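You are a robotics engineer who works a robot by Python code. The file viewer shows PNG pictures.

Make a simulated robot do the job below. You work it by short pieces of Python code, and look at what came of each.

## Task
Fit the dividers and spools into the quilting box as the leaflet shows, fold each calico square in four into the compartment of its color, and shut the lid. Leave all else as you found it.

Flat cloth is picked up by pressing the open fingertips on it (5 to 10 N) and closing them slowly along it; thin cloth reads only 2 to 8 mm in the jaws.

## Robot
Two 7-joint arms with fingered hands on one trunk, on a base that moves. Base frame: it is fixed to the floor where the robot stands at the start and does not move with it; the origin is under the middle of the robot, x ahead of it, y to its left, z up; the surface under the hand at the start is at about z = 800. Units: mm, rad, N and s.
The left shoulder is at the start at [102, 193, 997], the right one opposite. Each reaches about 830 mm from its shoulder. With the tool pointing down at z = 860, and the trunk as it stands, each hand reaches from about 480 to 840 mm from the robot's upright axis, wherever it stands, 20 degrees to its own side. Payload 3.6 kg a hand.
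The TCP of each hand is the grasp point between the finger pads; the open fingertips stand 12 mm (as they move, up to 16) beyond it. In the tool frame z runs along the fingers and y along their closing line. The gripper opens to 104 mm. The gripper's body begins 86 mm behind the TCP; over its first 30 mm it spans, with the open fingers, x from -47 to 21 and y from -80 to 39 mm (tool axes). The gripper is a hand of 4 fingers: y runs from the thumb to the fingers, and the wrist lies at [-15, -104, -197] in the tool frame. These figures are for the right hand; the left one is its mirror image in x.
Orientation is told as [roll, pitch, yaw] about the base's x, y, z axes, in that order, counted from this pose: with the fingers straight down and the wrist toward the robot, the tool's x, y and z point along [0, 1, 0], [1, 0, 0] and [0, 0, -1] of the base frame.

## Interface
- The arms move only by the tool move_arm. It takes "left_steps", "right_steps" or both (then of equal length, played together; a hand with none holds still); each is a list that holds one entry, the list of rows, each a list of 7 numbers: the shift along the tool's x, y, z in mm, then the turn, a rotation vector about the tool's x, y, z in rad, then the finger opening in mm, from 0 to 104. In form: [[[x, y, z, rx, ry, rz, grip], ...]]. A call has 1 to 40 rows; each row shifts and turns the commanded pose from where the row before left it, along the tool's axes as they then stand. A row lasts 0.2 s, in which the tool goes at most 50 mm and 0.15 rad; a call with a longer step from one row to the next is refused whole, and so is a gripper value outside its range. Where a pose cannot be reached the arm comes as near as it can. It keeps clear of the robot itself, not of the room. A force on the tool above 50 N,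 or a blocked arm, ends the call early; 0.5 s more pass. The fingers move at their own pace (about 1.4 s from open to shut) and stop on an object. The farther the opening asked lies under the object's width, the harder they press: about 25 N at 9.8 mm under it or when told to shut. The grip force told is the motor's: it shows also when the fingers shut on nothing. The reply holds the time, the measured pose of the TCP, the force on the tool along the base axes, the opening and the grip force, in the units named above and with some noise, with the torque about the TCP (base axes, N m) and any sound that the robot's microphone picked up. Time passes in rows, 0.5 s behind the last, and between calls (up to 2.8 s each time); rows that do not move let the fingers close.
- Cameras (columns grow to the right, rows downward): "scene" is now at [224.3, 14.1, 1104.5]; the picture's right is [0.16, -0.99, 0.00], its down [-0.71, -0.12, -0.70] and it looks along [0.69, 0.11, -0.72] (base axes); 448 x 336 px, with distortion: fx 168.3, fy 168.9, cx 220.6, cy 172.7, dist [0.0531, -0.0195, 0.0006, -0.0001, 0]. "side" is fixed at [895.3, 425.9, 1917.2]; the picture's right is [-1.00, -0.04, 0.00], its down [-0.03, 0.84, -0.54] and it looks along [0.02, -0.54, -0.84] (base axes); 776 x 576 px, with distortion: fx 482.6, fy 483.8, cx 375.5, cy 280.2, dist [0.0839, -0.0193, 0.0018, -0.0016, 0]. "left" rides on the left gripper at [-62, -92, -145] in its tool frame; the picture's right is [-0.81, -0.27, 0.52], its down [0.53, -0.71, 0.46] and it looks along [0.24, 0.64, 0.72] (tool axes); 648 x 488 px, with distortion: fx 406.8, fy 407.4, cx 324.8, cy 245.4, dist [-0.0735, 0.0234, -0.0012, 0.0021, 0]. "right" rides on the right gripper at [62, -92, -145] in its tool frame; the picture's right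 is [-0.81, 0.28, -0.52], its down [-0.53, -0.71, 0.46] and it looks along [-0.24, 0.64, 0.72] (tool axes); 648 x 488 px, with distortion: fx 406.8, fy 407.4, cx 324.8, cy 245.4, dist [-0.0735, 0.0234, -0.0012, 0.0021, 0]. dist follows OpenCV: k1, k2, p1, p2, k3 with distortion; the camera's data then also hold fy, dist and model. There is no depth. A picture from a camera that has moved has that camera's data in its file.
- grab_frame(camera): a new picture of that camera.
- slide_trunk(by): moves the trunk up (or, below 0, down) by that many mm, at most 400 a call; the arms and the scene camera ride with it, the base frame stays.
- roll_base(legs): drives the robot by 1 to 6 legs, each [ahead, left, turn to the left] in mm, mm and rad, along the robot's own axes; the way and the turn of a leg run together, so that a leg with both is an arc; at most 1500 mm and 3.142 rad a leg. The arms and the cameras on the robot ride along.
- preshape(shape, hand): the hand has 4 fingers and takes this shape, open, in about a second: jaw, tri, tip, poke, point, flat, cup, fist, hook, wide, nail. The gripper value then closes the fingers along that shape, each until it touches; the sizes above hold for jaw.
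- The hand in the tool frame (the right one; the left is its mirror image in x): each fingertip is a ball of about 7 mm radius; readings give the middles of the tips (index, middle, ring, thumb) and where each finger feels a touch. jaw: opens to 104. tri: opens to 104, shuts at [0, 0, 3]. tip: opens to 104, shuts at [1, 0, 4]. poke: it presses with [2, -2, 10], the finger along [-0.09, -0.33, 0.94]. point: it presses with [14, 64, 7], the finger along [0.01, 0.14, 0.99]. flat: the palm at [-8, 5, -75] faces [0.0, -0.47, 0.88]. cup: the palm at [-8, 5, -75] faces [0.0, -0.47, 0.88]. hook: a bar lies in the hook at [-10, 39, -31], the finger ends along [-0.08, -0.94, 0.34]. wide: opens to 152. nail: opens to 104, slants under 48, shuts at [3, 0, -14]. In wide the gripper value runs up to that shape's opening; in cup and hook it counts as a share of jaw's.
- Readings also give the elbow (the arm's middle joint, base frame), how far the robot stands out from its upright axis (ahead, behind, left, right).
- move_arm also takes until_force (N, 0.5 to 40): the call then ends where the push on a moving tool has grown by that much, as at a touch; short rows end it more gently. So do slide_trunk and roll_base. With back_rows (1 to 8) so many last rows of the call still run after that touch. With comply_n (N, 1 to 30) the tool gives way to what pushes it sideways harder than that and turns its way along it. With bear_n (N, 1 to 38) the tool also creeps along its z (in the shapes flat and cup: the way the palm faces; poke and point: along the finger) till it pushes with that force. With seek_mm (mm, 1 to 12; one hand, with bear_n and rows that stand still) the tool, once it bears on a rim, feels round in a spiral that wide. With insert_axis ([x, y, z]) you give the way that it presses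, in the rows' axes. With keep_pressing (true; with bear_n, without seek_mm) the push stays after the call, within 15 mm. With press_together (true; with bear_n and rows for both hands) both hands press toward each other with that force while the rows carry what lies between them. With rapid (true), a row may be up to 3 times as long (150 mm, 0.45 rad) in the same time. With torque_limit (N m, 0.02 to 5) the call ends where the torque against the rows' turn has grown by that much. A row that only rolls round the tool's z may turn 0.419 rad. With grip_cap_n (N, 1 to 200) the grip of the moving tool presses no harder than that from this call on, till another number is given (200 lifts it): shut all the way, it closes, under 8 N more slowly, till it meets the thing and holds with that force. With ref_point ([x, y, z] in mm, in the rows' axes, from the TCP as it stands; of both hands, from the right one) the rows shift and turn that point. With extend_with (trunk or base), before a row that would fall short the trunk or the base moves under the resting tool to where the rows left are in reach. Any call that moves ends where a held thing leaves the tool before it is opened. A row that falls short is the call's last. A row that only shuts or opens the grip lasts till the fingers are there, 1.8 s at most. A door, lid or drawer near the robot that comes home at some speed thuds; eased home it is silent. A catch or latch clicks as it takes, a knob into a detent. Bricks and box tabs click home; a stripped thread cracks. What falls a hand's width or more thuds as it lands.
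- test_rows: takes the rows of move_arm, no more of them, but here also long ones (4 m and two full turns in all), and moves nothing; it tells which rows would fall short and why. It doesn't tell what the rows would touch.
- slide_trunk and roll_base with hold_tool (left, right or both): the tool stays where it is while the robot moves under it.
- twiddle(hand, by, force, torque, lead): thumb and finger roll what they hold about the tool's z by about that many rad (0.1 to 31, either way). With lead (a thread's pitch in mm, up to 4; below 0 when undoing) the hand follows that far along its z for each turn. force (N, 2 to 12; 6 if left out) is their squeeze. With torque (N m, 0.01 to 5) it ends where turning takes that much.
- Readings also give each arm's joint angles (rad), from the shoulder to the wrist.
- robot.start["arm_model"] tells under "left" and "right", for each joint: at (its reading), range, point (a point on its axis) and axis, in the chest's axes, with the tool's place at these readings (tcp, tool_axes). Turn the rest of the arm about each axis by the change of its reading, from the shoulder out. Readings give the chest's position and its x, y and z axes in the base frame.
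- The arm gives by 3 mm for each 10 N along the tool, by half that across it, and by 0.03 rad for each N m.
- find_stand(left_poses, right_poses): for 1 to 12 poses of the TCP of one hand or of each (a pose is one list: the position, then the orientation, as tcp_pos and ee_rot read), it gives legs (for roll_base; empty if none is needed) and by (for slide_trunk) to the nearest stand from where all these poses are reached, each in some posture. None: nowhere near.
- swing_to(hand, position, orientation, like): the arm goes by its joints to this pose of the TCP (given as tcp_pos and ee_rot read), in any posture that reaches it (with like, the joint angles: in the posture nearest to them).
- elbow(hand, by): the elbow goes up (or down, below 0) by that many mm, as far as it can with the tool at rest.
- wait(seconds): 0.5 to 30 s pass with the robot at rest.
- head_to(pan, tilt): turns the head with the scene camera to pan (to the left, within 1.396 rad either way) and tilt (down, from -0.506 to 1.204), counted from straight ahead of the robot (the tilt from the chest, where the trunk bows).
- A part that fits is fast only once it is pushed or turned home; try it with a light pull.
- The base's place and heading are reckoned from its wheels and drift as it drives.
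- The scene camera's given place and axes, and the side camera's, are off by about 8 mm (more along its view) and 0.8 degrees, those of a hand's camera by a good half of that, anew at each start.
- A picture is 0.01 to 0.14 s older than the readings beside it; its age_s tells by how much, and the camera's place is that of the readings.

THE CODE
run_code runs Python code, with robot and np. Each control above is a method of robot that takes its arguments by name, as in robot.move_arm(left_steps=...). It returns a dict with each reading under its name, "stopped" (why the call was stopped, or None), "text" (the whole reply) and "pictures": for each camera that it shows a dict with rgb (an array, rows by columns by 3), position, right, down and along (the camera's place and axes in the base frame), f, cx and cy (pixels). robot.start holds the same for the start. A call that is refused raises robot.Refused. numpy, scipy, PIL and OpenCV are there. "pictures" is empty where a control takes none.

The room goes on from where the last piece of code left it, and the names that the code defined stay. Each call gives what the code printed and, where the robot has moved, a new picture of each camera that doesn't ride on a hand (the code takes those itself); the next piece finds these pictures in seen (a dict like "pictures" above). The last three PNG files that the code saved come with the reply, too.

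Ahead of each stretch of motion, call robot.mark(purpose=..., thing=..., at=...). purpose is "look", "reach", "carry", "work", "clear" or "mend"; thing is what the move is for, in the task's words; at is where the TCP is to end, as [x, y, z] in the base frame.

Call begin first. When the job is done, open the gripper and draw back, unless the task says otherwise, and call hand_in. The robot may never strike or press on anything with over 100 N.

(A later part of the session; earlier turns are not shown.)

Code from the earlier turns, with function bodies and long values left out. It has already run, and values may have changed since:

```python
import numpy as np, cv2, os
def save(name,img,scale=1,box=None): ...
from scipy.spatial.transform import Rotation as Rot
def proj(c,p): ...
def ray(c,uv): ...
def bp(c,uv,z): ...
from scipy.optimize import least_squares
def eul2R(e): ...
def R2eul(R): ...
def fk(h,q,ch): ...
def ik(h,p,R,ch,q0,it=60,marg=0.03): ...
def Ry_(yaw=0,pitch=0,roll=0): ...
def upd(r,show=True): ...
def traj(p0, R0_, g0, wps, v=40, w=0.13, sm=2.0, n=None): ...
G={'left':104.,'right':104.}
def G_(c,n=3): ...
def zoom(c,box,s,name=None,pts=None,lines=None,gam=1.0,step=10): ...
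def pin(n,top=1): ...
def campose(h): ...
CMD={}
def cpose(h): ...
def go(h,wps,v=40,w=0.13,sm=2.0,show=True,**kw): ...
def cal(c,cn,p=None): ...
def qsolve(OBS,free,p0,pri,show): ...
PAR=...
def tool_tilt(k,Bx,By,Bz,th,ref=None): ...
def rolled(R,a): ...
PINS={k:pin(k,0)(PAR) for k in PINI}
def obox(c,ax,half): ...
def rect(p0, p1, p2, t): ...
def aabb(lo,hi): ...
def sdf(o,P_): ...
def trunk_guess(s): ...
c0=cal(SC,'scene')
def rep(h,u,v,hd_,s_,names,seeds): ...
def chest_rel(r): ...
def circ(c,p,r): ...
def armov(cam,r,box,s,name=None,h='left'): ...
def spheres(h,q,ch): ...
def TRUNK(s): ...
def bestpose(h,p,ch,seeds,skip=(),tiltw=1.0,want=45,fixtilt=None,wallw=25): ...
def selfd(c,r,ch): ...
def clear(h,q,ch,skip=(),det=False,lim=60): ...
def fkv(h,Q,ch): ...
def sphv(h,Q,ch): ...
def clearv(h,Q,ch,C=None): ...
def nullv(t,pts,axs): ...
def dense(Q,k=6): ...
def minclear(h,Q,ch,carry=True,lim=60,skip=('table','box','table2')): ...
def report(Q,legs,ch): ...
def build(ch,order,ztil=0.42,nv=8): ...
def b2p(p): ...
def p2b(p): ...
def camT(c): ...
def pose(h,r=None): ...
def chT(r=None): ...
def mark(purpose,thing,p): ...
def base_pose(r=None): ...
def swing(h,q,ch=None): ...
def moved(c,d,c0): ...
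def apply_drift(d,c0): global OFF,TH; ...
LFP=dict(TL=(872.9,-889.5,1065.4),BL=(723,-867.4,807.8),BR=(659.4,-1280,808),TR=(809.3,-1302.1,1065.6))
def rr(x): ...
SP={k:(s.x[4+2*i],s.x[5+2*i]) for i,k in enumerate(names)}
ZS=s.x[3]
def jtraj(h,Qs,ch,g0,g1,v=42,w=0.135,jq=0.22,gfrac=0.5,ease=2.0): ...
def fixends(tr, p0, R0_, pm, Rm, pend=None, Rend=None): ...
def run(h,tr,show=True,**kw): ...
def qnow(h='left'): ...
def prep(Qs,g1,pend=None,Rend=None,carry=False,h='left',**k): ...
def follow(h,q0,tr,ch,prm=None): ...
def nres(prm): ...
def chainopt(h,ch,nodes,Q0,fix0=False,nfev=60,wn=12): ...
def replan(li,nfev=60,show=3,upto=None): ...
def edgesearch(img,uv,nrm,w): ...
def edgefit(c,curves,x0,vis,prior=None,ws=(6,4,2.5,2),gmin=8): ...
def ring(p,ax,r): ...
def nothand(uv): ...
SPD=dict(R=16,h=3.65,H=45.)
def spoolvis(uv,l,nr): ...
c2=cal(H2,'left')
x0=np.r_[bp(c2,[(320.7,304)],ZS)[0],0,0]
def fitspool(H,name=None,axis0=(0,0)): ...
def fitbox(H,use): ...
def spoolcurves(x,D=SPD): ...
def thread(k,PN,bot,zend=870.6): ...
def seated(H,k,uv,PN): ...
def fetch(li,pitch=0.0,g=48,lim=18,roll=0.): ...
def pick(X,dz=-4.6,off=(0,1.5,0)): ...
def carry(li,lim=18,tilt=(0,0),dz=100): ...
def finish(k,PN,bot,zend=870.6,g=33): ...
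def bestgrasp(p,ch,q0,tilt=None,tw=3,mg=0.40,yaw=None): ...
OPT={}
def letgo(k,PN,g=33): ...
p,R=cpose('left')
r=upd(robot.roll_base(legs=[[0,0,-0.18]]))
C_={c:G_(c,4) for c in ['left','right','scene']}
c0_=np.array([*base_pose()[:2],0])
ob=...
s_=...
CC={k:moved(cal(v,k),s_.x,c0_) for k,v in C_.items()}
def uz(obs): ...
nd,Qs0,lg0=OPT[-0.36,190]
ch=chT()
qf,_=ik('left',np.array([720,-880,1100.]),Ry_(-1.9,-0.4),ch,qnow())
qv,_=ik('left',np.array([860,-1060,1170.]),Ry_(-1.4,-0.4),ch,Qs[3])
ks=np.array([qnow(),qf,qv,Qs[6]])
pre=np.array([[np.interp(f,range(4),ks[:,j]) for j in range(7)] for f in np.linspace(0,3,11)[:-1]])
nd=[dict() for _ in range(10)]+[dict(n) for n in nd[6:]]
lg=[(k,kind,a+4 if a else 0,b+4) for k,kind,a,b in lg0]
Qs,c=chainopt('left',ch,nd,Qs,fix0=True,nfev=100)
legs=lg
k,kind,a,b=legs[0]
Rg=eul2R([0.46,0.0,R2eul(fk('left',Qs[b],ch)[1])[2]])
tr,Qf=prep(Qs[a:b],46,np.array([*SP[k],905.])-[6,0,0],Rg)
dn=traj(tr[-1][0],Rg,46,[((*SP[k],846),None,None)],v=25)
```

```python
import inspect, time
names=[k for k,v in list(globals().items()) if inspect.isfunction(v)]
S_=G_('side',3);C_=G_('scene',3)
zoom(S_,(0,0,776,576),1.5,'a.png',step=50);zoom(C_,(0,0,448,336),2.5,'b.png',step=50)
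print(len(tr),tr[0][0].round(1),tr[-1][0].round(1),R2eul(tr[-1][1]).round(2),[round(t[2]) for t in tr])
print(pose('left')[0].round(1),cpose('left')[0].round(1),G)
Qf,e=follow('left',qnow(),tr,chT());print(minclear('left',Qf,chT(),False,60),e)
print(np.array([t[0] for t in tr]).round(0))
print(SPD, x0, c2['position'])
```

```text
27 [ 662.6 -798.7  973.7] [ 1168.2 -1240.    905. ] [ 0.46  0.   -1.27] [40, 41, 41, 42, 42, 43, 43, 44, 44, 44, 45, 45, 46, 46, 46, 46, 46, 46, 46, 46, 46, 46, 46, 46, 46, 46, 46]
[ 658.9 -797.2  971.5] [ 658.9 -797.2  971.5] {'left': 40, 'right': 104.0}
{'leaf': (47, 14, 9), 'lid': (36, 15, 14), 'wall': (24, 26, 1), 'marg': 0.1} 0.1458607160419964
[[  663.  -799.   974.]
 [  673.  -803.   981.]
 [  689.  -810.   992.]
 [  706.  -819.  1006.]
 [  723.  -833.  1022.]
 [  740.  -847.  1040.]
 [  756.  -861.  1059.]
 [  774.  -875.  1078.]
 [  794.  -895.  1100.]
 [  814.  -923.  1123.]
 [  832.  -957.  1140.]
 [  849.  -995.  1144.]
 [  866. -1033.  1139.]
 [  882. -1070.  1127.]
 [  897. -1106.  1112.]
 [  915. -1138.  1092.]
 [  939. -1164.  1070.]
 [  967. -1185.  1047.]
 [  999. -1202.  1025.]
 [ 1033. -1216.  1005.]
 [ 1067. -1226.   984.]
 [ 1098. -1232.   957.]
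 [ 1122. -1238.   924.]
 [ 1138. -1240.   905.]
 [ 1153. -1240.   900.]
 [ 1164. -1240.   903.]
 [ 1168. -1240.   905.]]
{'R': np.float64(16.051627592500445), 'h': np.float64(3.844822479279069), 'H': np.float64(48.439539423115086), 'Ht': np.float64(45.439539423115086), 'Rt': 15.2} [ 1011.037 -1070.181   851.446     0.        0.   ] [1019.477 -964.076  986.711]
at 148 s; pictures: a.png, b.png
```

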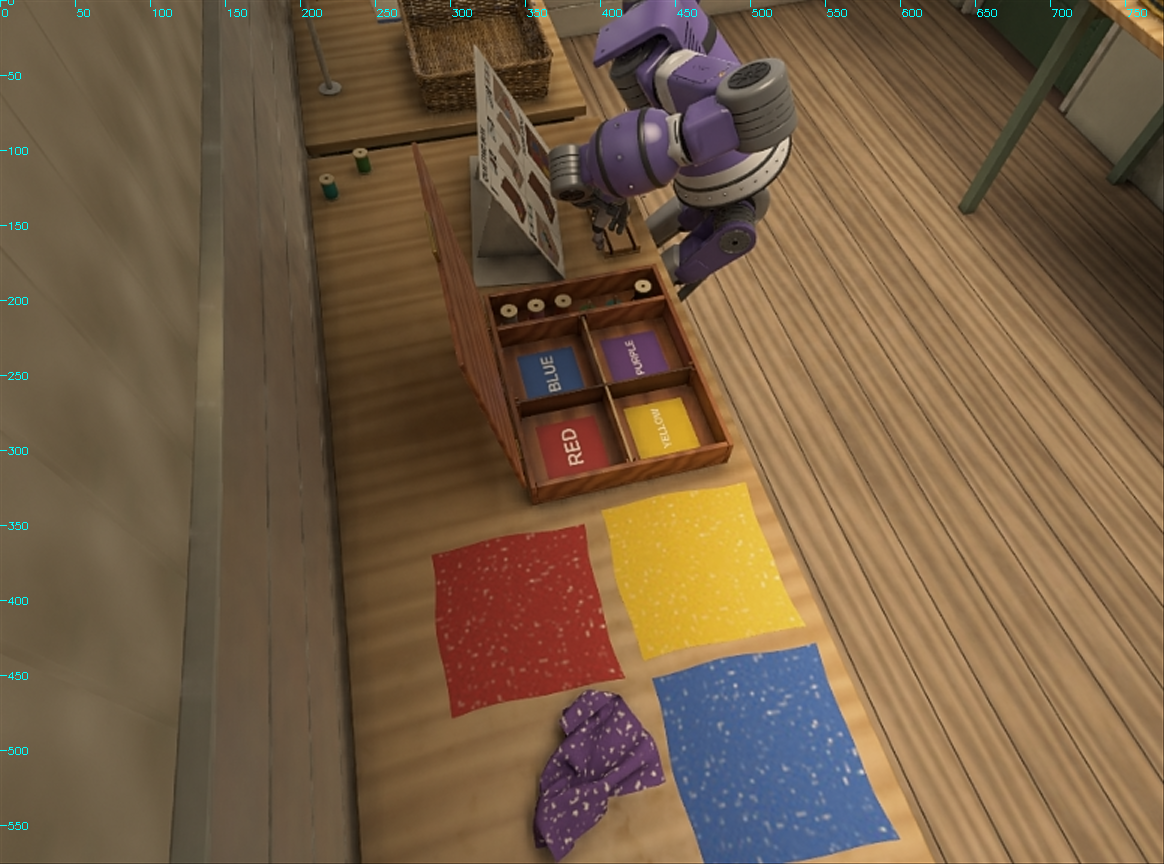

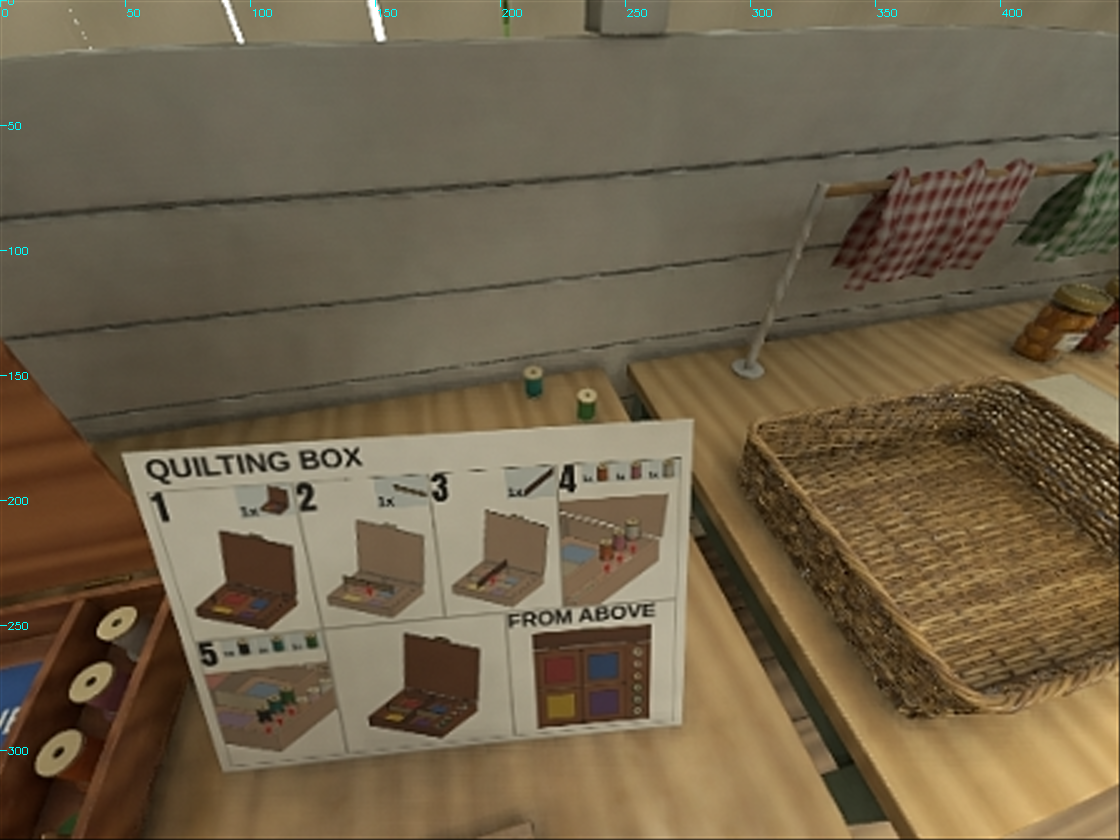

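```python
k='teal'
mark('reach','teal spool',(*SP[k],846))
r=run('left',tr);print('plan',Qf[-1].round(2),minclear('left',qnow()[None],chT(),False,60))
H=G_('left',4);c=cal(H,'left')
x,tg,e=edgefit(c,lambda y:spoolcurves(np.r_[y,0,0])[:2],np.r_[SP[k],ZS],lambda uv,l,nr:nothand(uv)&(np.linalg.norm(uv-[345,385],axis=1)>32),lambda y:[(y[2]-ZS)/1.0],ws=(9,6,4,2))
print('spool top',x.round(1),'was',np.round(SP[k],1),e,len(tg))
zoom(H,(0,0,648,488),1.8,'a.png',lines=[proj(c,q) for q in spoolcurves(np.r_[x,0,0])],gam=.7,step=50)
X=x
```

```text
t 153.9 stopped: None
  left [ 1166.2 -1241.6   904.8] [ 0.462 -0.002 -1.27 ] F [-1.1 -0.3  0. ] M [ 0.01 -0.    0.  ] w 44.1 gf 0.0 q [ 2.14  0.35 -2.17  0.99  1.67 -0.41 -0.28]
  | left joints allow a turn about the tool's z of: [0.0, 0.0]
  | stops so far: 1
plan [ 2.17  0.33 -2.27  0.98  1.81 -0.36 -0.33] {'wall': (25, 0, 1), 'marg': 0.4}
spool top [ 1175.9 -1241.5   849.9] was [ 1174.2 -1240. ] 0.12122354113871221 120
at 154 s; pictures: scene, side, a.png
```

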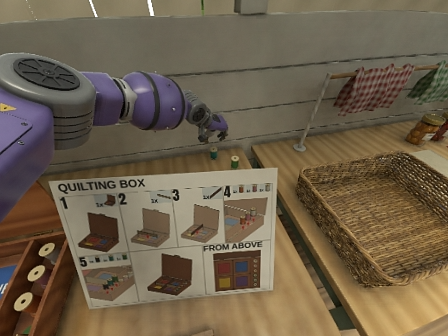

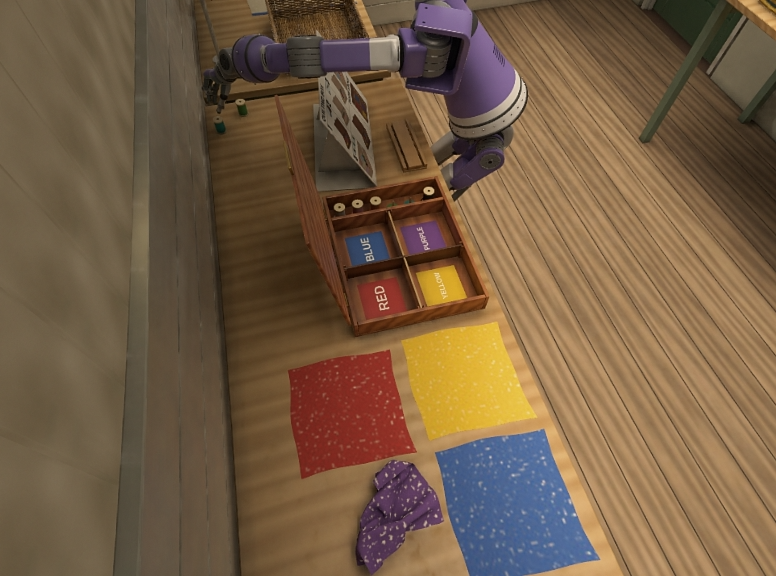

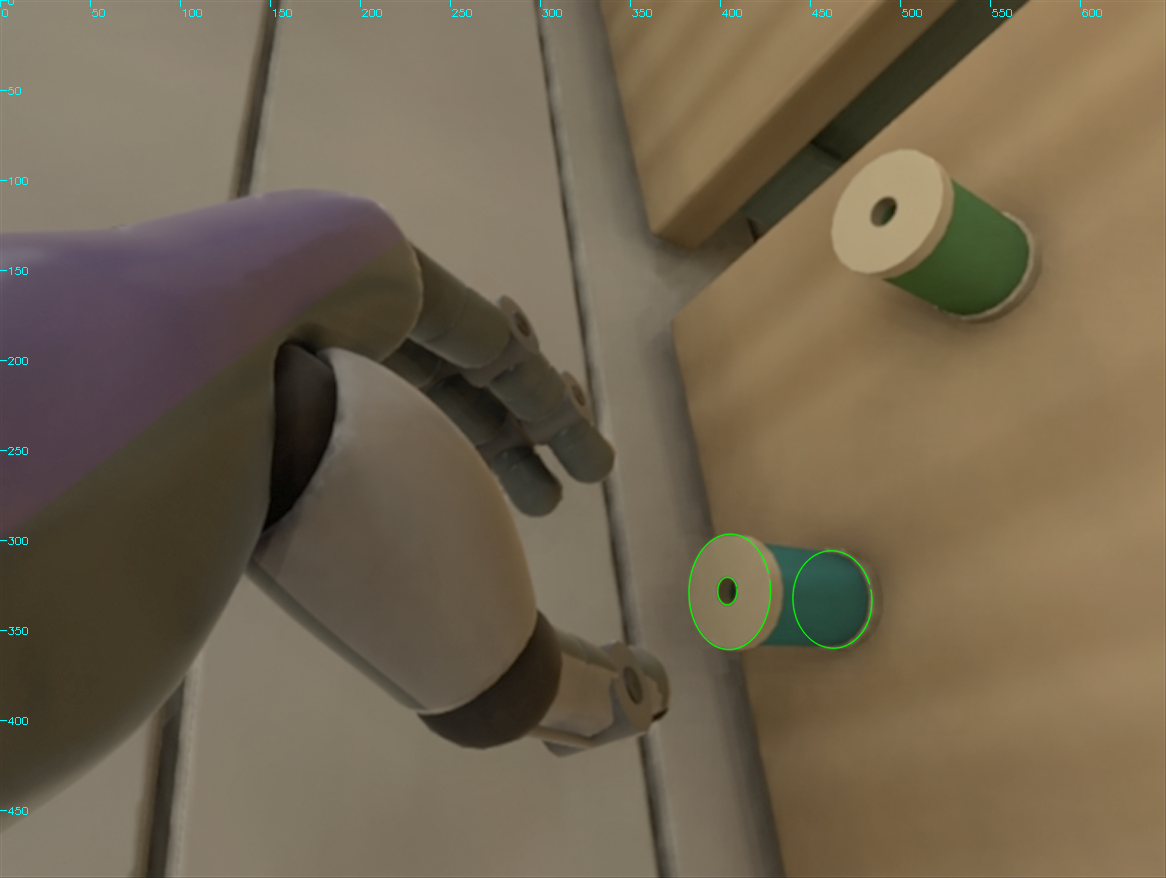

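```python
xg,tg,e=edgefit(c,lambda y:spoolcurves(np.r_[y,0,0])[:2],np.r_[bp(c,[(490.5,117)],850)[0]],lambda uv,l,nr:nothand(uv),lambda y:[(y[2]-ZS)/1.0],ws=(6,4,2))
print('green',xg.round(1),SP['green'],e)
r=pick(X,dz=-10.0,off=(0,1.5,3))
H=G_('left',4);c=cal(H,'left')
x,tg,e=edgefit(c,spoolcurves,np.r_[X,0,0],spoolvis,lambda y:[(y[2]-ZS)/1.0])
print(x.round(1),e)
zoom(H,(220,200,520,480),3,'a.png',lines=[proj(c,q) for q in spoolcurves(x)],gam=.7,step=50)
pc,Rc_=campose('left');SPT=Rc_.T@(x[:3]-pc);print('top in tool',SPT.round(1))
```

```text
green [ 1096.2 -1315.8   849. ] (1094, -1313.5) 0.09369004389009036
grasp [ 1175.7 -1238.2   844.3] [1.4 2.3 1.7]
{'leaf': (15, 0, 18), 'wall': (18, 0, 1), 'gap': (57, 0, 18), 'marg': 0.49}
t 156.8 stopped: None
  left [ 1173.3 -1240.7   843.5] [ 0.46  0.   -1.27] F [ 0.7 -0.8  0.4] M [-0.04 -0.01 -0.01] w 21.9 gf 19.7 q [ 1.96  0.3  -2.08  0.8   1.71 -0.37 -0.45]
  | left_touch: [[-6.6, 12.5, 5.6], [6.5, 13.7, 3.7], -, [0.3, -16.1, 2.3]]
  | left joints allow a turn about the tool's z of: [0.0, 0.0]
  | stops so far: 1
  tips [[-9.0, 17.0, 4.0], [7.4, 18.6, 2.3], [25.4, -7.2, -59.4], [-0.3, -20.5, 3.3]]
[ 1177.4 -1240.1   850.8    -6.3    -0.5] 0.12015180598538197
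top in tool [ 5.6  0.5 -4.9]
at 157 s; pictures: scene, side, a.png
```

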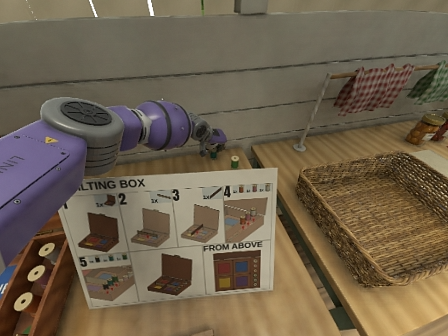

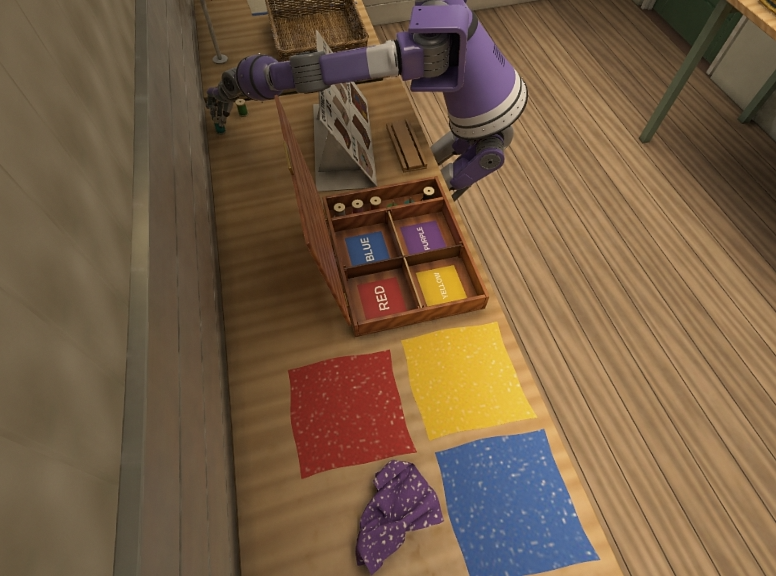

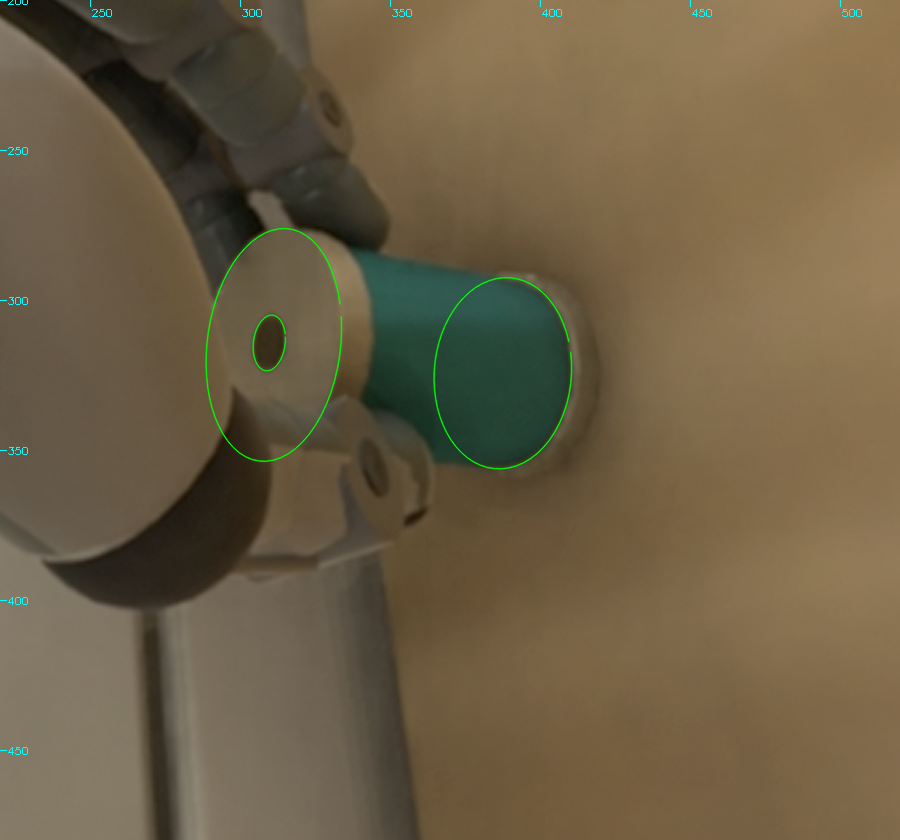

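```python
SP['green']=(1095.8,-1315.4)
dist0=np.linalg.norm(x[:3]-c['position']);uv0=proj(c,x[None,:3])[0];print(dist0,uv0)
H=carry(1,tilt=(0.46,0),lim=13)
if H is not None:
    c=cal(H,'left')
    top=c['position']+ray(c,[uv0])[0]*dist0
    xs,tg,e=edgefit(c,spoolcurves,np.r_[top,0,0],spoolvis,lambda y:[(np.linalg.norm(y[:3]-c['position'])-dist0)/3])
    print(xs.round(1),e,len(tg))
    zoom(H,(0,0,648,488),1.8,'a.png',lines=[proj(c,q) for q in spoolcurves(xs)]+[proj(c,ring(PINS[n],np.array([0,0,1.]),20.3)) for n in ('teal','green')],gam=.7,step=50)
```

```text
171.64738647236024 [309.5   314.122]
cost 41.9
  teal carry [ 0.44 -0.01 -2.77] [ 1.99  2.4  -2.01  2.14  1.99 -1.59 -2.88] {'leaf': (18, 0, 18), 'lid': (33, 26, 15), 'wall': (5, 0, 10), 'box': (31, 66, 1), 'marg': 0.12}
  green fetch [ 0.   -0.   -0.85] [ 2.04  0.18 -2.2   0.88  1.83 -0.46  0.26] {'leaf': (38, 60, 18), 'marg': 0.13}
26 rows; sim {'leaf': (22, 0, 18), 'lid': (30, 10, 15), 'wall': (5, 1, 10), 'marg': 0.12} err 0.1 end dq [ 0.03 -0.   -0.03 -0.02 -0.02  0.   -0.02]
   every row is in reach
t 162.4 stopped: None
  left [ 645.7 -762.9  915.9] [ 0.464 -0.002 -2.775] F [ 0.3 -0.3  0.2] M [ 0.03 -0.02  0.05] w 22.9 gf 17.9 q [ 1.97  2.46 -1.86  2.19  2.07 -1.7  -2.86]
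  | left_touch: [[-6.6, 12.9, 4.3], [7.2, 13.5, 3.9], -, [0.0, -15.7, 3.1]]
  | left joints allow a turn about the tool's z of: [0.349, -1.396]
  | stops so far: 1
plan [ 1.95  2.45 -1.86  2.18  2.08 -1.68 -2.86]
[ 644.8 -765.3  923.5   -4.2    7.7] 0.1500496147661603 113
at 162 s; pictures: scene, side, a.png
```

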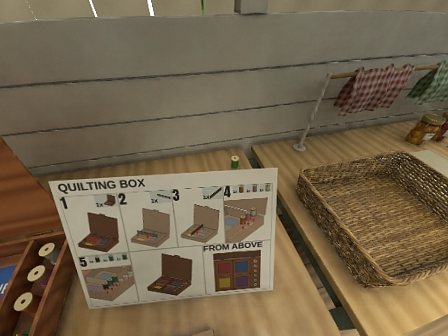

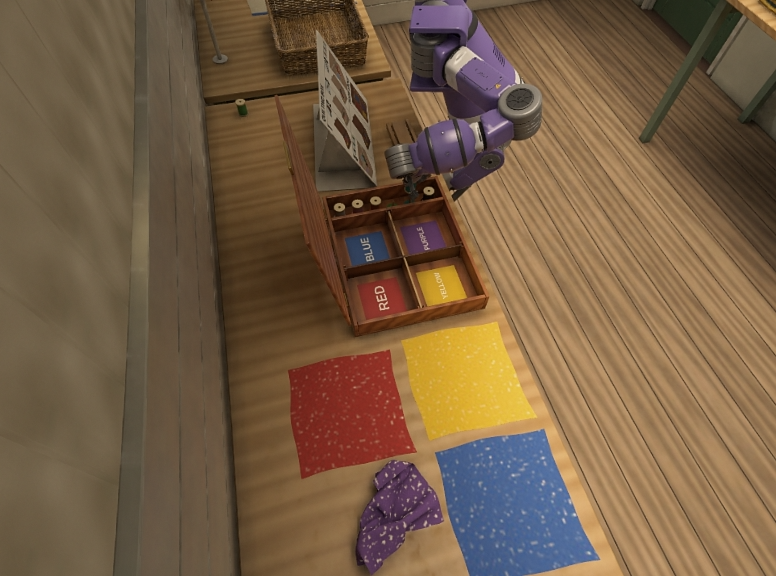

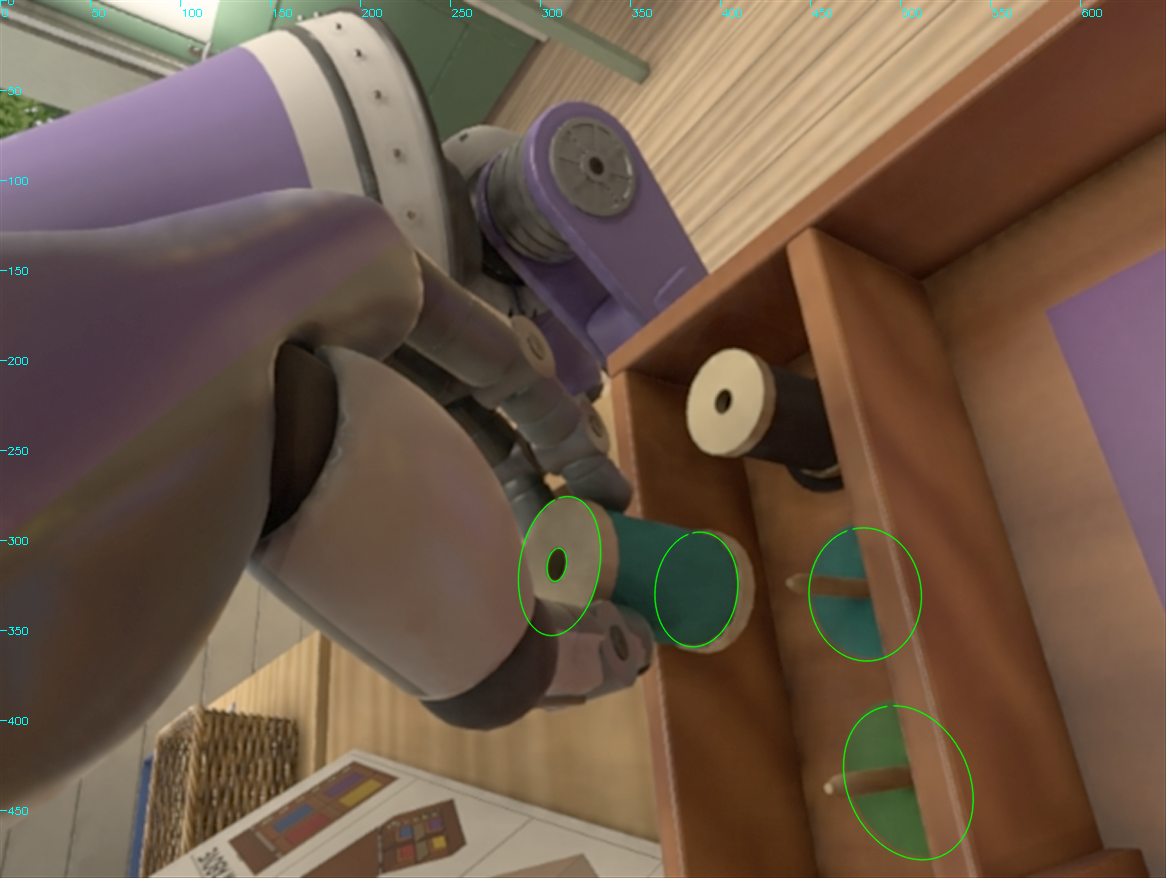

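```python
edge=np.array([[446,200],[540,470]],float)
def visd(uv,l,nr):
    d=edge[1]-edge[0];n=np.array([d[1],-d[0]])/np.linalg.norm(d)
    return ((uv-edge[0])@n<-14)
def cur(y): return [ring(PINS[n]+[y[0],y[1],y[2]],np.array([0,0,1.]),20.3) for n in ('teal','green')]
xb,tg,e=edgefit(c,cur,[0,0,0],visd,lambda y:[y[2]/1.0],ws=(5,3,2));print(xb.round(2),e,len(tg))
xk,tg2,e=edgefit(c,lambda y:spoolcurves(np.r_[y,0,0])[:2],PINS['black']+[0,0,49],lambda uv,l,nr:nothand(uv),ws=(7,4,2));print('black top',(xk-PINS['black']).round(1),e)
tips=[PINS[n]+xb+[0,0,33.6] for n in ('teal','green')]
zoom(H,(270,180,560,488),3.4,'a.png',lines=[proj(c,q) for q in cur(xb)+spoolcurves(xs)+[ring(xs[:3]-np.r_[xs[3:]/100,1]/np.linalg.norm(np.r_[xs[3:]/100,1])*SPD['H'],np.r_[xs[3:]/100,1]/np.linalg.norm(np.r_[xs[3:]/100,1]),SPD['R'])]],pts=proj(c,np.array(tips)),gam=.7,step=20)
print(PINS)
```

```text
[-1.    1.13  0.19] 0.2952894919156803 55
black top [-1.3  1.7 48.8] 0.16102655719402031
{'black': array([ 592.251, -762.2  ,  814.582]), 'teal': array([ 646.215, -762.062,  814.582]), 'green': array([ 700.179, -761.924,  814.582]), 'orange': array([ 754.144, -761.785,  814.582]), 'pink': array([ 808.108, -761.647,  814.582]), 'white': array([ 862.072, -761.508,  814.582])}
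at 162 s; pictures: a.png
```

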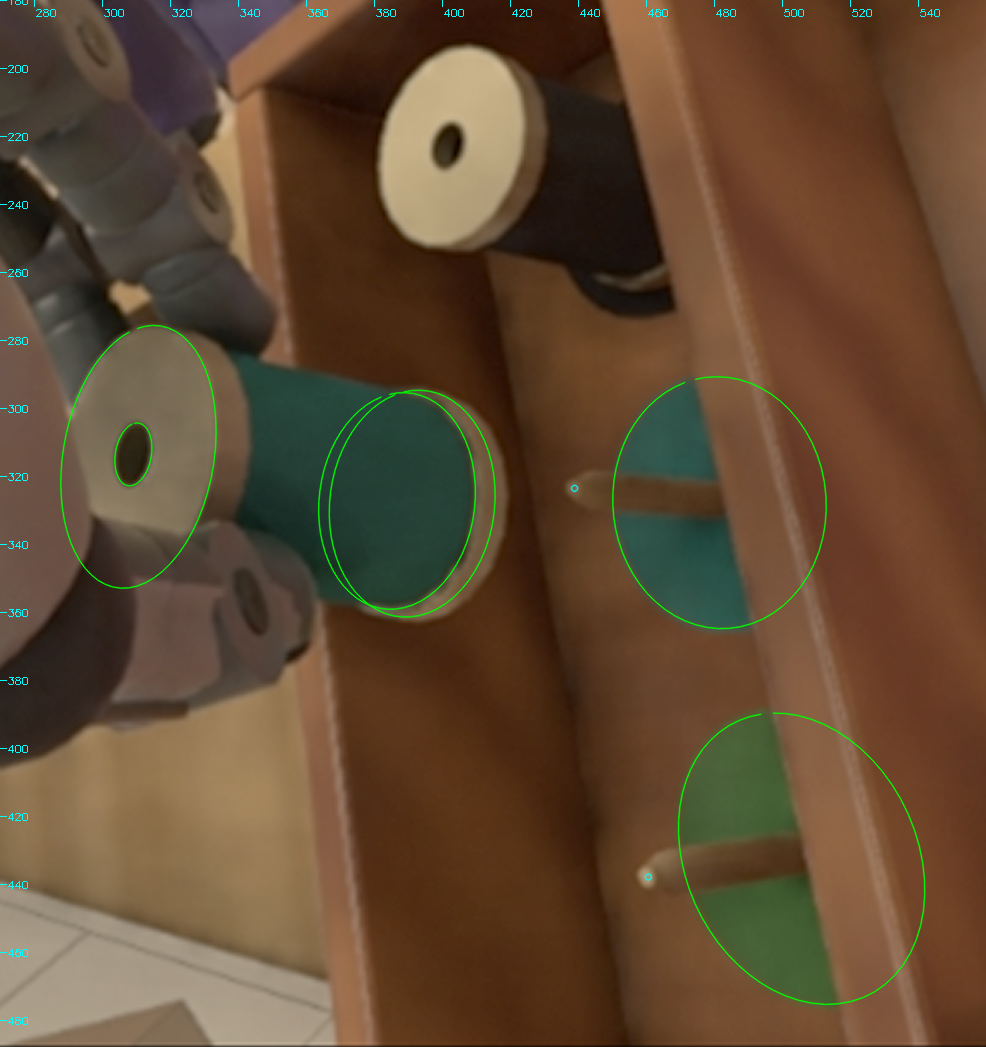

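```python
def sc2(x,Hh=48.8):
    ax=np.array([x[3]/100,x[4]/100,1]);ax/=np.linalg.norm(ax);top=x[:3]
    return [ring(top,ax,SPD['R']),ring(top,ax,SPD['h']),ring(top-ax*Hh,ax,SPD['R'])]
def sv2(uv,l,nr):
    ctr=uv[l==1].mean(0);bc=uv[l==2].mean(0);d=(bc-ctr)/np.linalg.norm(bc-ctr)
    rel=uv-bc;far=(rel@d)/np.linalg.norm(rel,axis=1)>0.0
    return nothand(uv)&((l==1)|((l==2)&far)|(l==0))
for d0 in (dist0,):
  x2,tg,e=edgefit(c,sc2,xs+[0,0,0,0,-4],sv2,lambda y:[(np.linalg.norm(y[:3]-c['position'])-d0)/3],ws=(3,2,1.5),gmin=5)
  ax=np.r_[x2[3:]/100,1];ax/=np.linalg.norm(ax);bot=x2[:3]-ax*48.8;print(x2.round(1),e,len(tg),'bot',bot.round(1),np.linalg.norm(x2[:3]-c['position']))
ax1=np.r_[xs[3:]/100,1];ax1/=np.linalg.norm(ax1);print('bot old',(xs[:3]-ax1*48.5).round(1))
zoom(H,(270,250,440,390),6,'a.png',lines=[proj(c,q) for q in sc2(x2)],pts=tg,gam=.7,step=20)
pc,Rc_=campose('left');print('top in tool',(Rc_.T@(x2[:3]-pc)).round(1),'axis in tool',(Rc_.T@ax).round(3), c['position'].round(1))
```

```text
[ 645.5 -763.3  924.8   -5.1    5.9] 0.1681511028464061 116 bot [ 648.  -766.1  876.1] 168.95862724375465
bot old [ 646.8 -769.1  875.1]
top in tool [ 4.7 -0.7 -7.1] axis in tool [ 0.38   0.03  -0.925] [ 689.3 -626.  1013.1]
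at 162 s; pictures: a.png
```

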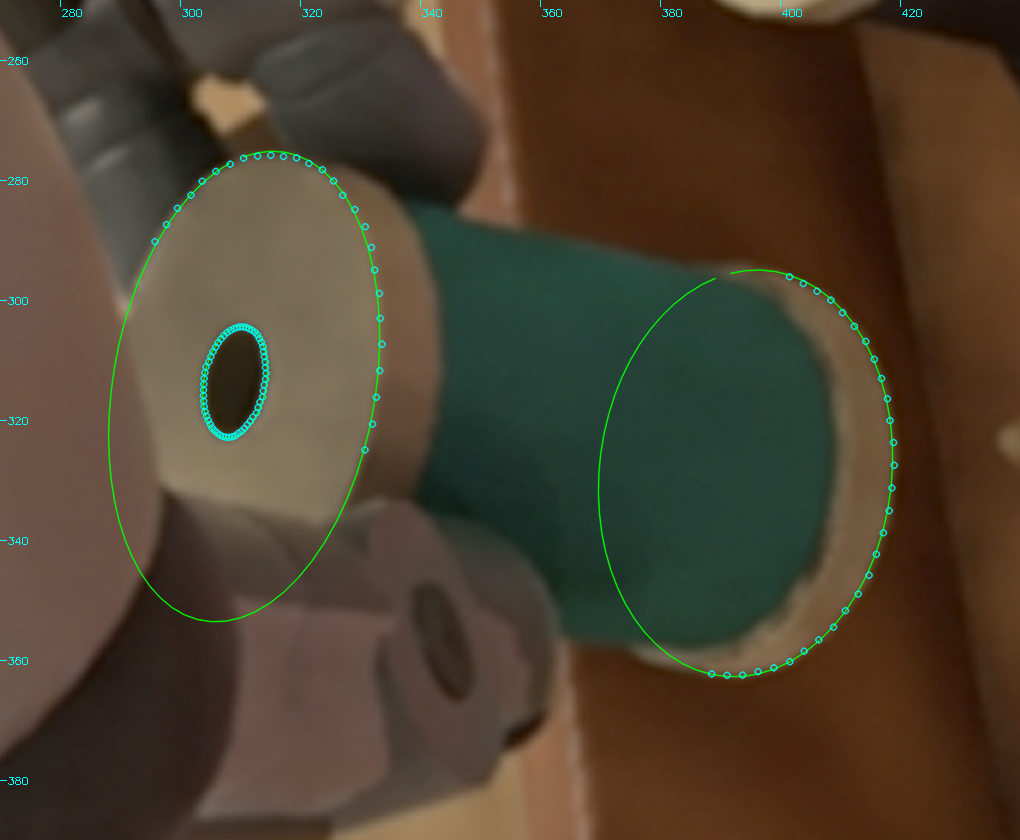

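```python
PN={n:PINS[n]+[xb[0],xb[1]+0.2,0] for n in PINS}
p,R=cpose('left')
rv=np.cross(ax,[0,0,1.]);Rd=Rot.from_rotvec(rv).as_matrix()
tgt=np.r_[PN['teal'][:2],855.0]
pn=tgt+Rd@(p-bot);Rn=Rd@R
print(pn.round(1),R2eul(Rn).round(3))
Qd,e=follow('left',qnow(),traj(p,R,16,[(pn,Rn,None),(pn-[0,0,24],None,None)],v=10),chT());print(minclear('left',Qd,chT(),False,60),e)
mark('carry','teal spool',pn-[0,0,24])
r=go('left',[(pn+[0,0,6],Rn,None,10),(pn,None,None,8)],sm=1,until_force=3.5)
H=G_('left',4);c=cal(H,'left')
top=c['position']+ray(c,[proj(cal(H,'left'),x2[None,:3])[0]*0+[309,313.5]])[0]*169
x3,tg,e=edgefit(c,sc2,np.r_[top,0,0],sv2,lambda y:[(np.linalg.norm(y[:3]-c['position'])-169)/0.5],ws=(3,2,1.5),gmin=5)
ax=np.r_[x3[3:]/100,1];ax/=np.linalg.norm(ax);bot=x3[:3]-ax*48.8;print(x3.round(1),e,len(tg),'bot',bot.round(1))
xk,tg2,e=edgefit(c,lambda y:spoolcurves(np.r_[y,0,0])[:2],PINS['black']+[-1.3,1.7,49],lambda uv,l,nr:nothand(uv),lambda y:[(y[2]-863.4)/.5],ws=(5,3,2));print('black top',(xk-PINS['black']).round(1),e)
zoom(H,(270,150,560,488),3,'a.png',lines=[proj(c,q) for q in cur(xb)+sc2(x3)],pts=proj(c,np.array(tips)),gam=.7,step=20)
```

```text
[ 646.4 -757.4  893.7] [ 0.387 -0.026 -2.766]
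{'box': (30, 6, 1), 'marg': 0.12} 0.007821830398019617
t 163.8 stopped: None
  left [ 646.2 -758.4  894.3] [ 0.389 -0.027 -2.768] F [ 0.  -1.  -1.3] M [ 0.02 -0.02 -0.02] w 23.0 gf 18.7 q [ 1.96  2.4  -1.92  2.17  2.01 -1.65 -2.8 ]
  | left_touch: [[-6.8, 12.7, 5.3], [9.4, 14.2, 3.0], -, [0.8, -15.8, 2.6]]
  | left joints allow a turn about the tool's z of: [0.349, -1.571]
  | stops so far: 1
[ 648.6 -762.5  903.2    0.3    2.3] 0.18563563223666935 112 bot [ 648.4 -763.7  854.4]
black top [ 0.6 -1.1 48.6] 0.1779265891955714
at 164 s; pictures: scene, side, a.png
```

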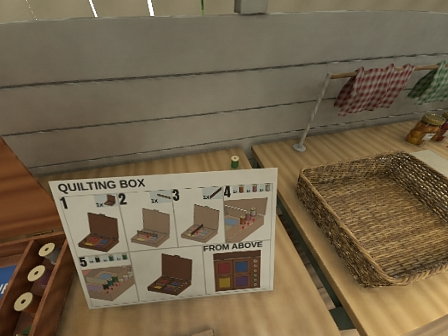

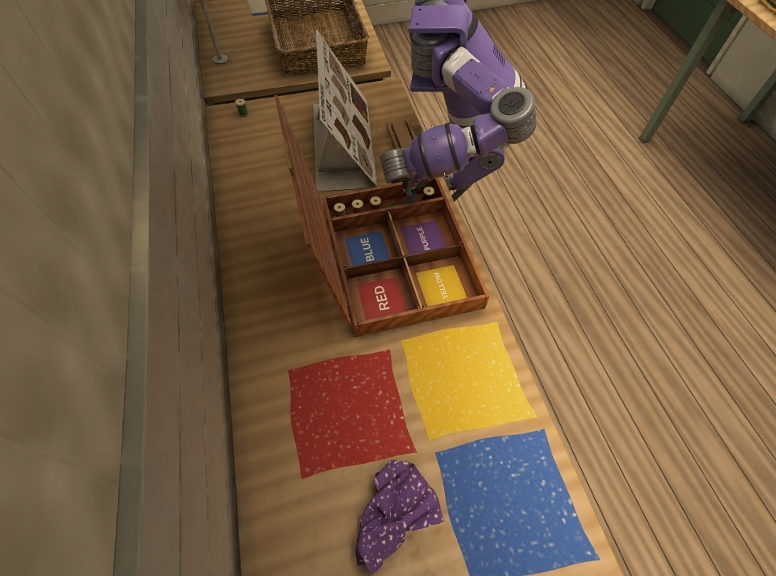

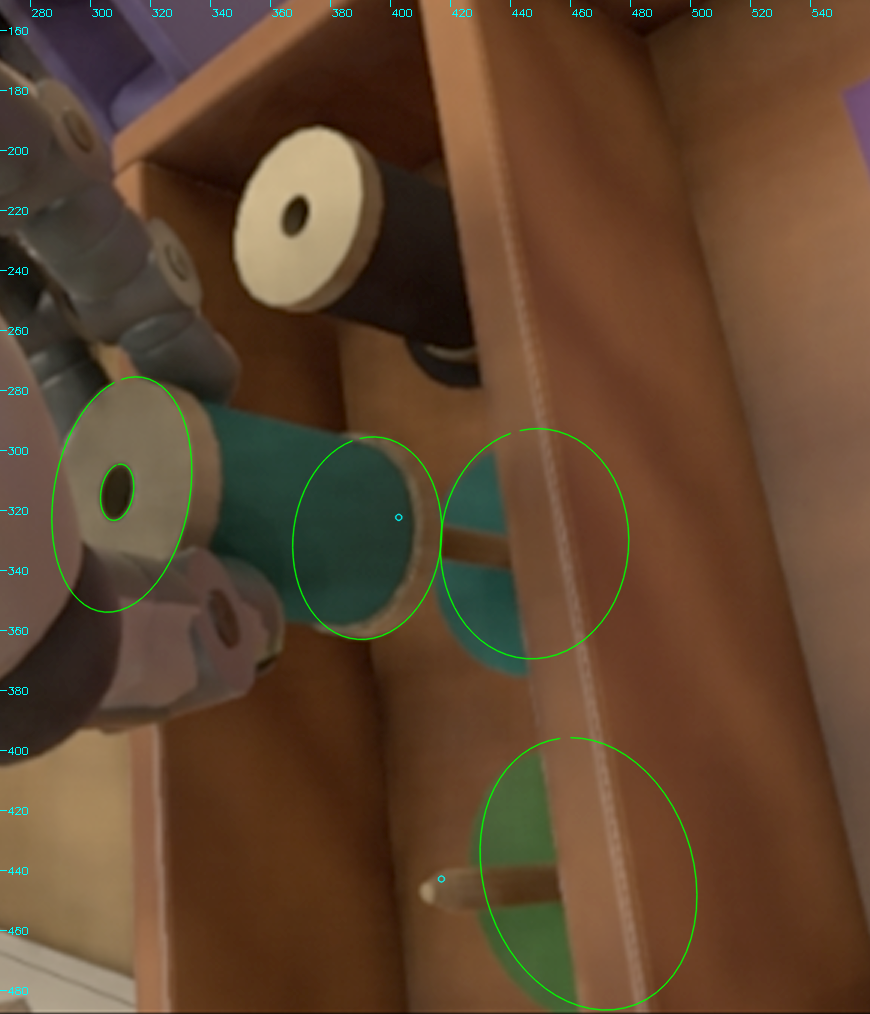

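```python
edge=np.array([[410,150],[466,488]],float)
def visd(uv,l,nr):
    d=edge[1]-edge[0];n=np.array([d[1],-d[0]])/np.linalg.norm(d)
    return ((uv-edge[0])@n<-5)&(np.linalg.norm(uv-[392,330],axis=1)>33)
xb2,tg,e=edgefit(c,cur,xb+[1.9,-2.8,0],visd,lambda y:[y[2]/0.3],ws=(5,3,2));print(xb2.round(2),e,len(tg))
gt=bp(c,[(412,447)],848.2+xb2[2])[0];print('green tip off',(gt-PINS['green']).round(1))
off=(xb2[:2]+(gt-PINS['green'])[:2]+(xk-PINS['black'])[:2]+[0.3,-0.5])/3;print(off)
PN={n:PINS[n]+[off[0],off[1],0] for n in PINS}
p,R=cpose('left');d=PN['teal']-bot;d[2]=0;print('shift',d.round(1))
zoom(H,(270,150,560,488),3,'a.png',lines=[proj(c,q) for q in cur(xb2)+sc2(x3)],gam=.7,step=20)
if np.linalg.norm(d)<3:
    pe=p+d;pe[2]=871
    r=go('left',[(p+d+[0,0,-2],None,None,3),(pe,None,None,5)],sm=1,until_force=3.5)
    if not r['stopped']: letgo('teal',PN,32)
    else:
        H=G_('left',3);zoom(H,(220,200,520,480),3,'b.png',gam=.7,step=50)
```

```text
[ 0.71 -2.4  -0.78] 0.17142646647256454 37
green tip off [ 0.6 -2.9 32.8]
[ 0.739 -2.293]
shift [-1.5 -0.7  0. ]
t 165.7 stopped: None
  left [ 644.4 -758.9  872.2] [ 0.389 -0.027 -2.768] F [0.1 1.2 0.4] M [ 0.01  0.01 -0.04] w 22.9 gf 18.7 q [ 1.97  2.37 -2.01  2.15  1.97 -1.6  -2.83]
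  | left_touch: [[-6.5, 13.4, 5.4], [9.2, 13.7, 3.1], -, [1.3, -16.6, 3.2]]
  | left joints allow a turn about the tool's z of: [0.349, -1.745]
  | stops so far: 1
t 167.0 stopped: None
  left [ 644.4 -758.8  872.2] [ 0.389 -0.027 -2.768] F [ 0.2  0.5 -0.5] M [ 0.02  0.01 -0.01] w 32.3 gf 0.0 q [ 1.97  2.37 -2.01  2.15  1.97 -1.6  -2.83]
  | left joints allow a turn about the tool's z of: [0.349, -1.745]
  | stops so far: 1
  tips [[-10.2, 23.2, 4.5], [9.3, 23.1, 4.6], [25.1, -6.9, -57.6], [-0.1, -23.6, 3.0]]
teal top rel pin foot [-1.6  2.  46.6] 0.1505513565289511
at 167 s; pictures: scene, side, a.png, b.png
```

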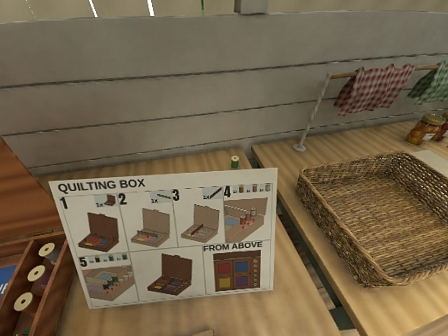

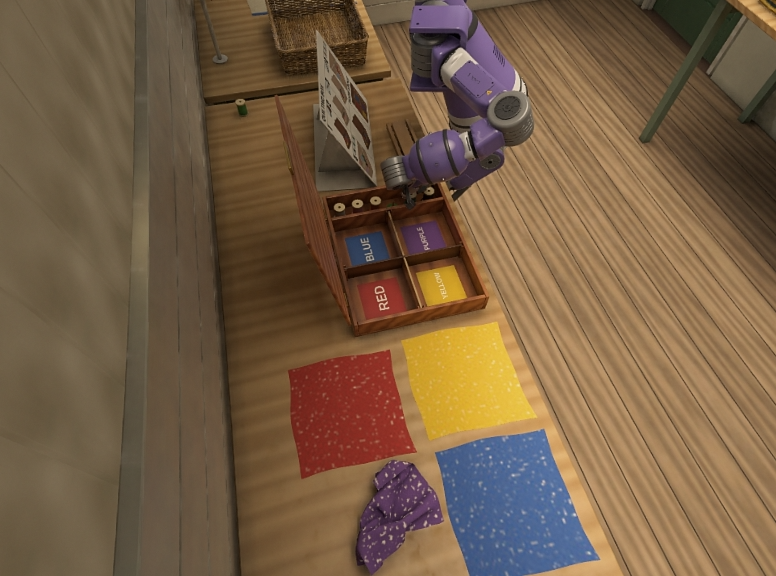

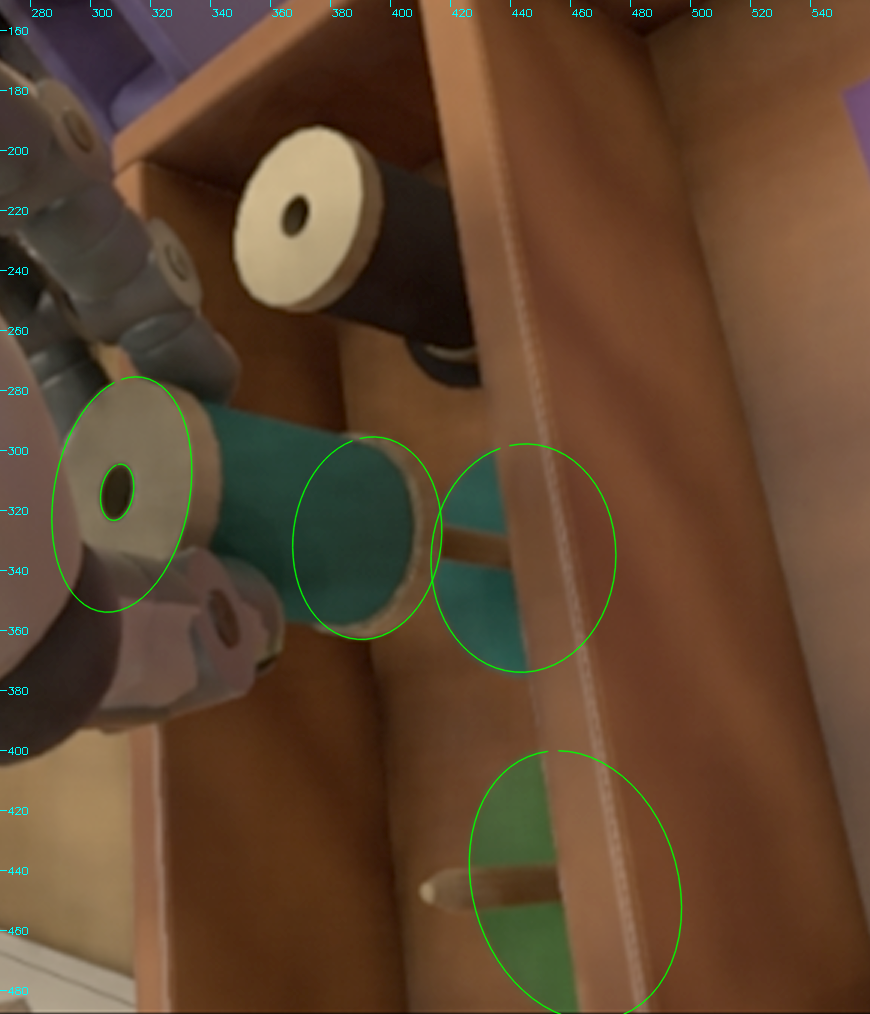

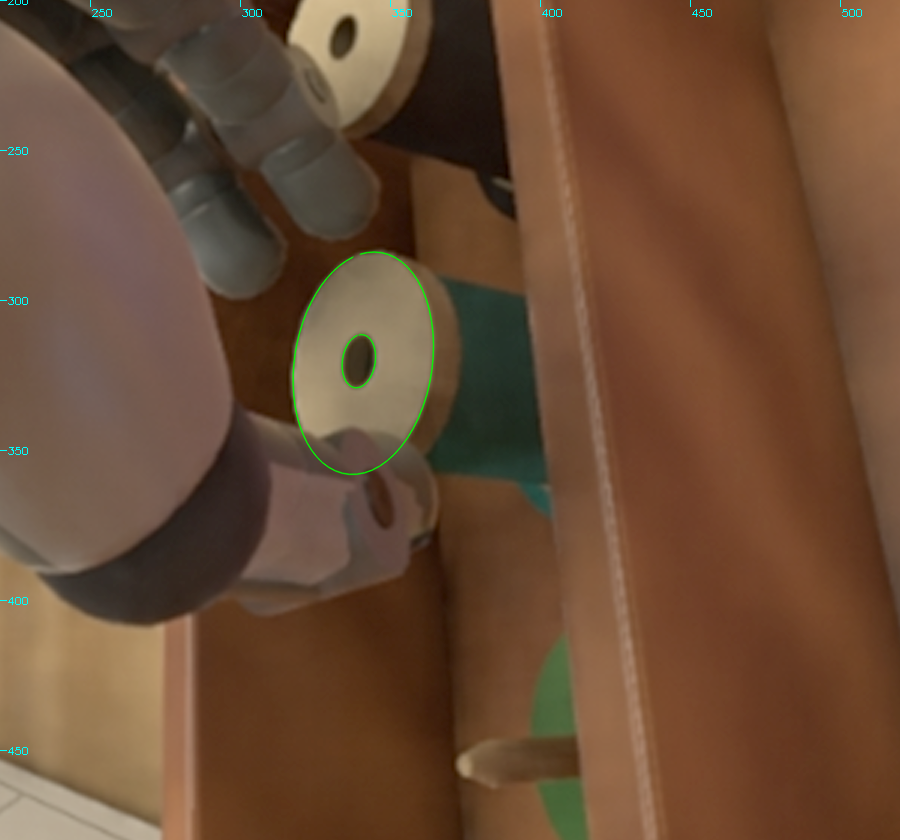

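```python
X=fetch(2,lim=16)
```

```text
cost 20.4
  green fetch [ 0.   -0.   -0.84] [ 2.04  0.18 -2.2   0.88  1.8  -0.46  0.3 ] {'leaf': (38, 60, 18), 'box': (31, 0, 1), 'gap': (42, 13, 11), 'marg': 0.17}
  green carry [-0.   -0.   -2.03] [ 2.1   2.3  -1.98  2.13  1.97 -1.45 -1.9 ] {'leaf': (38, 0, 18), 'lid': (40, 27, 15), 'box': (32, 66, 1), 'marg': 0.22}
33 rows; sim {'box': (35, 0, 1), 'gap': (43, 6, 11), 'marg': 0.19} err 0.0 end dq [-0.03  0.01  0.08 -0.02 -0.08 -0.04  0.01]
   every row is in reach
{'leaf': (33, 35, 18), 'lid': (52, 20, 17), 'gap': (43, 4, 11), 'marg': 0.2}
t 174.0 stopped: None
  left [ 1094.  -1317.6   906.2] [-0.007  0.001 -0.838] F [ 0.4 -0.9  0. ] M [0.   0.   0.01] w 45.6 gf 0.0 q [ 2.15  0.2  -2.17  0.95  1.85 -0.55  0.29]
  | left joints allow a turn about the tool's z of: [0.524, -1.222]
  | stops so far: 1
plan [ 2.18  0.2  -2.22  0.96  1.88 -0.54  0.29] {'marg': 0.39}
spool top [ 1096.  -1314.8   851.2] was [ 1095.8 -1315.4] 0.10700395102719162
at 174 s; pictures: scene, side, a.png
```

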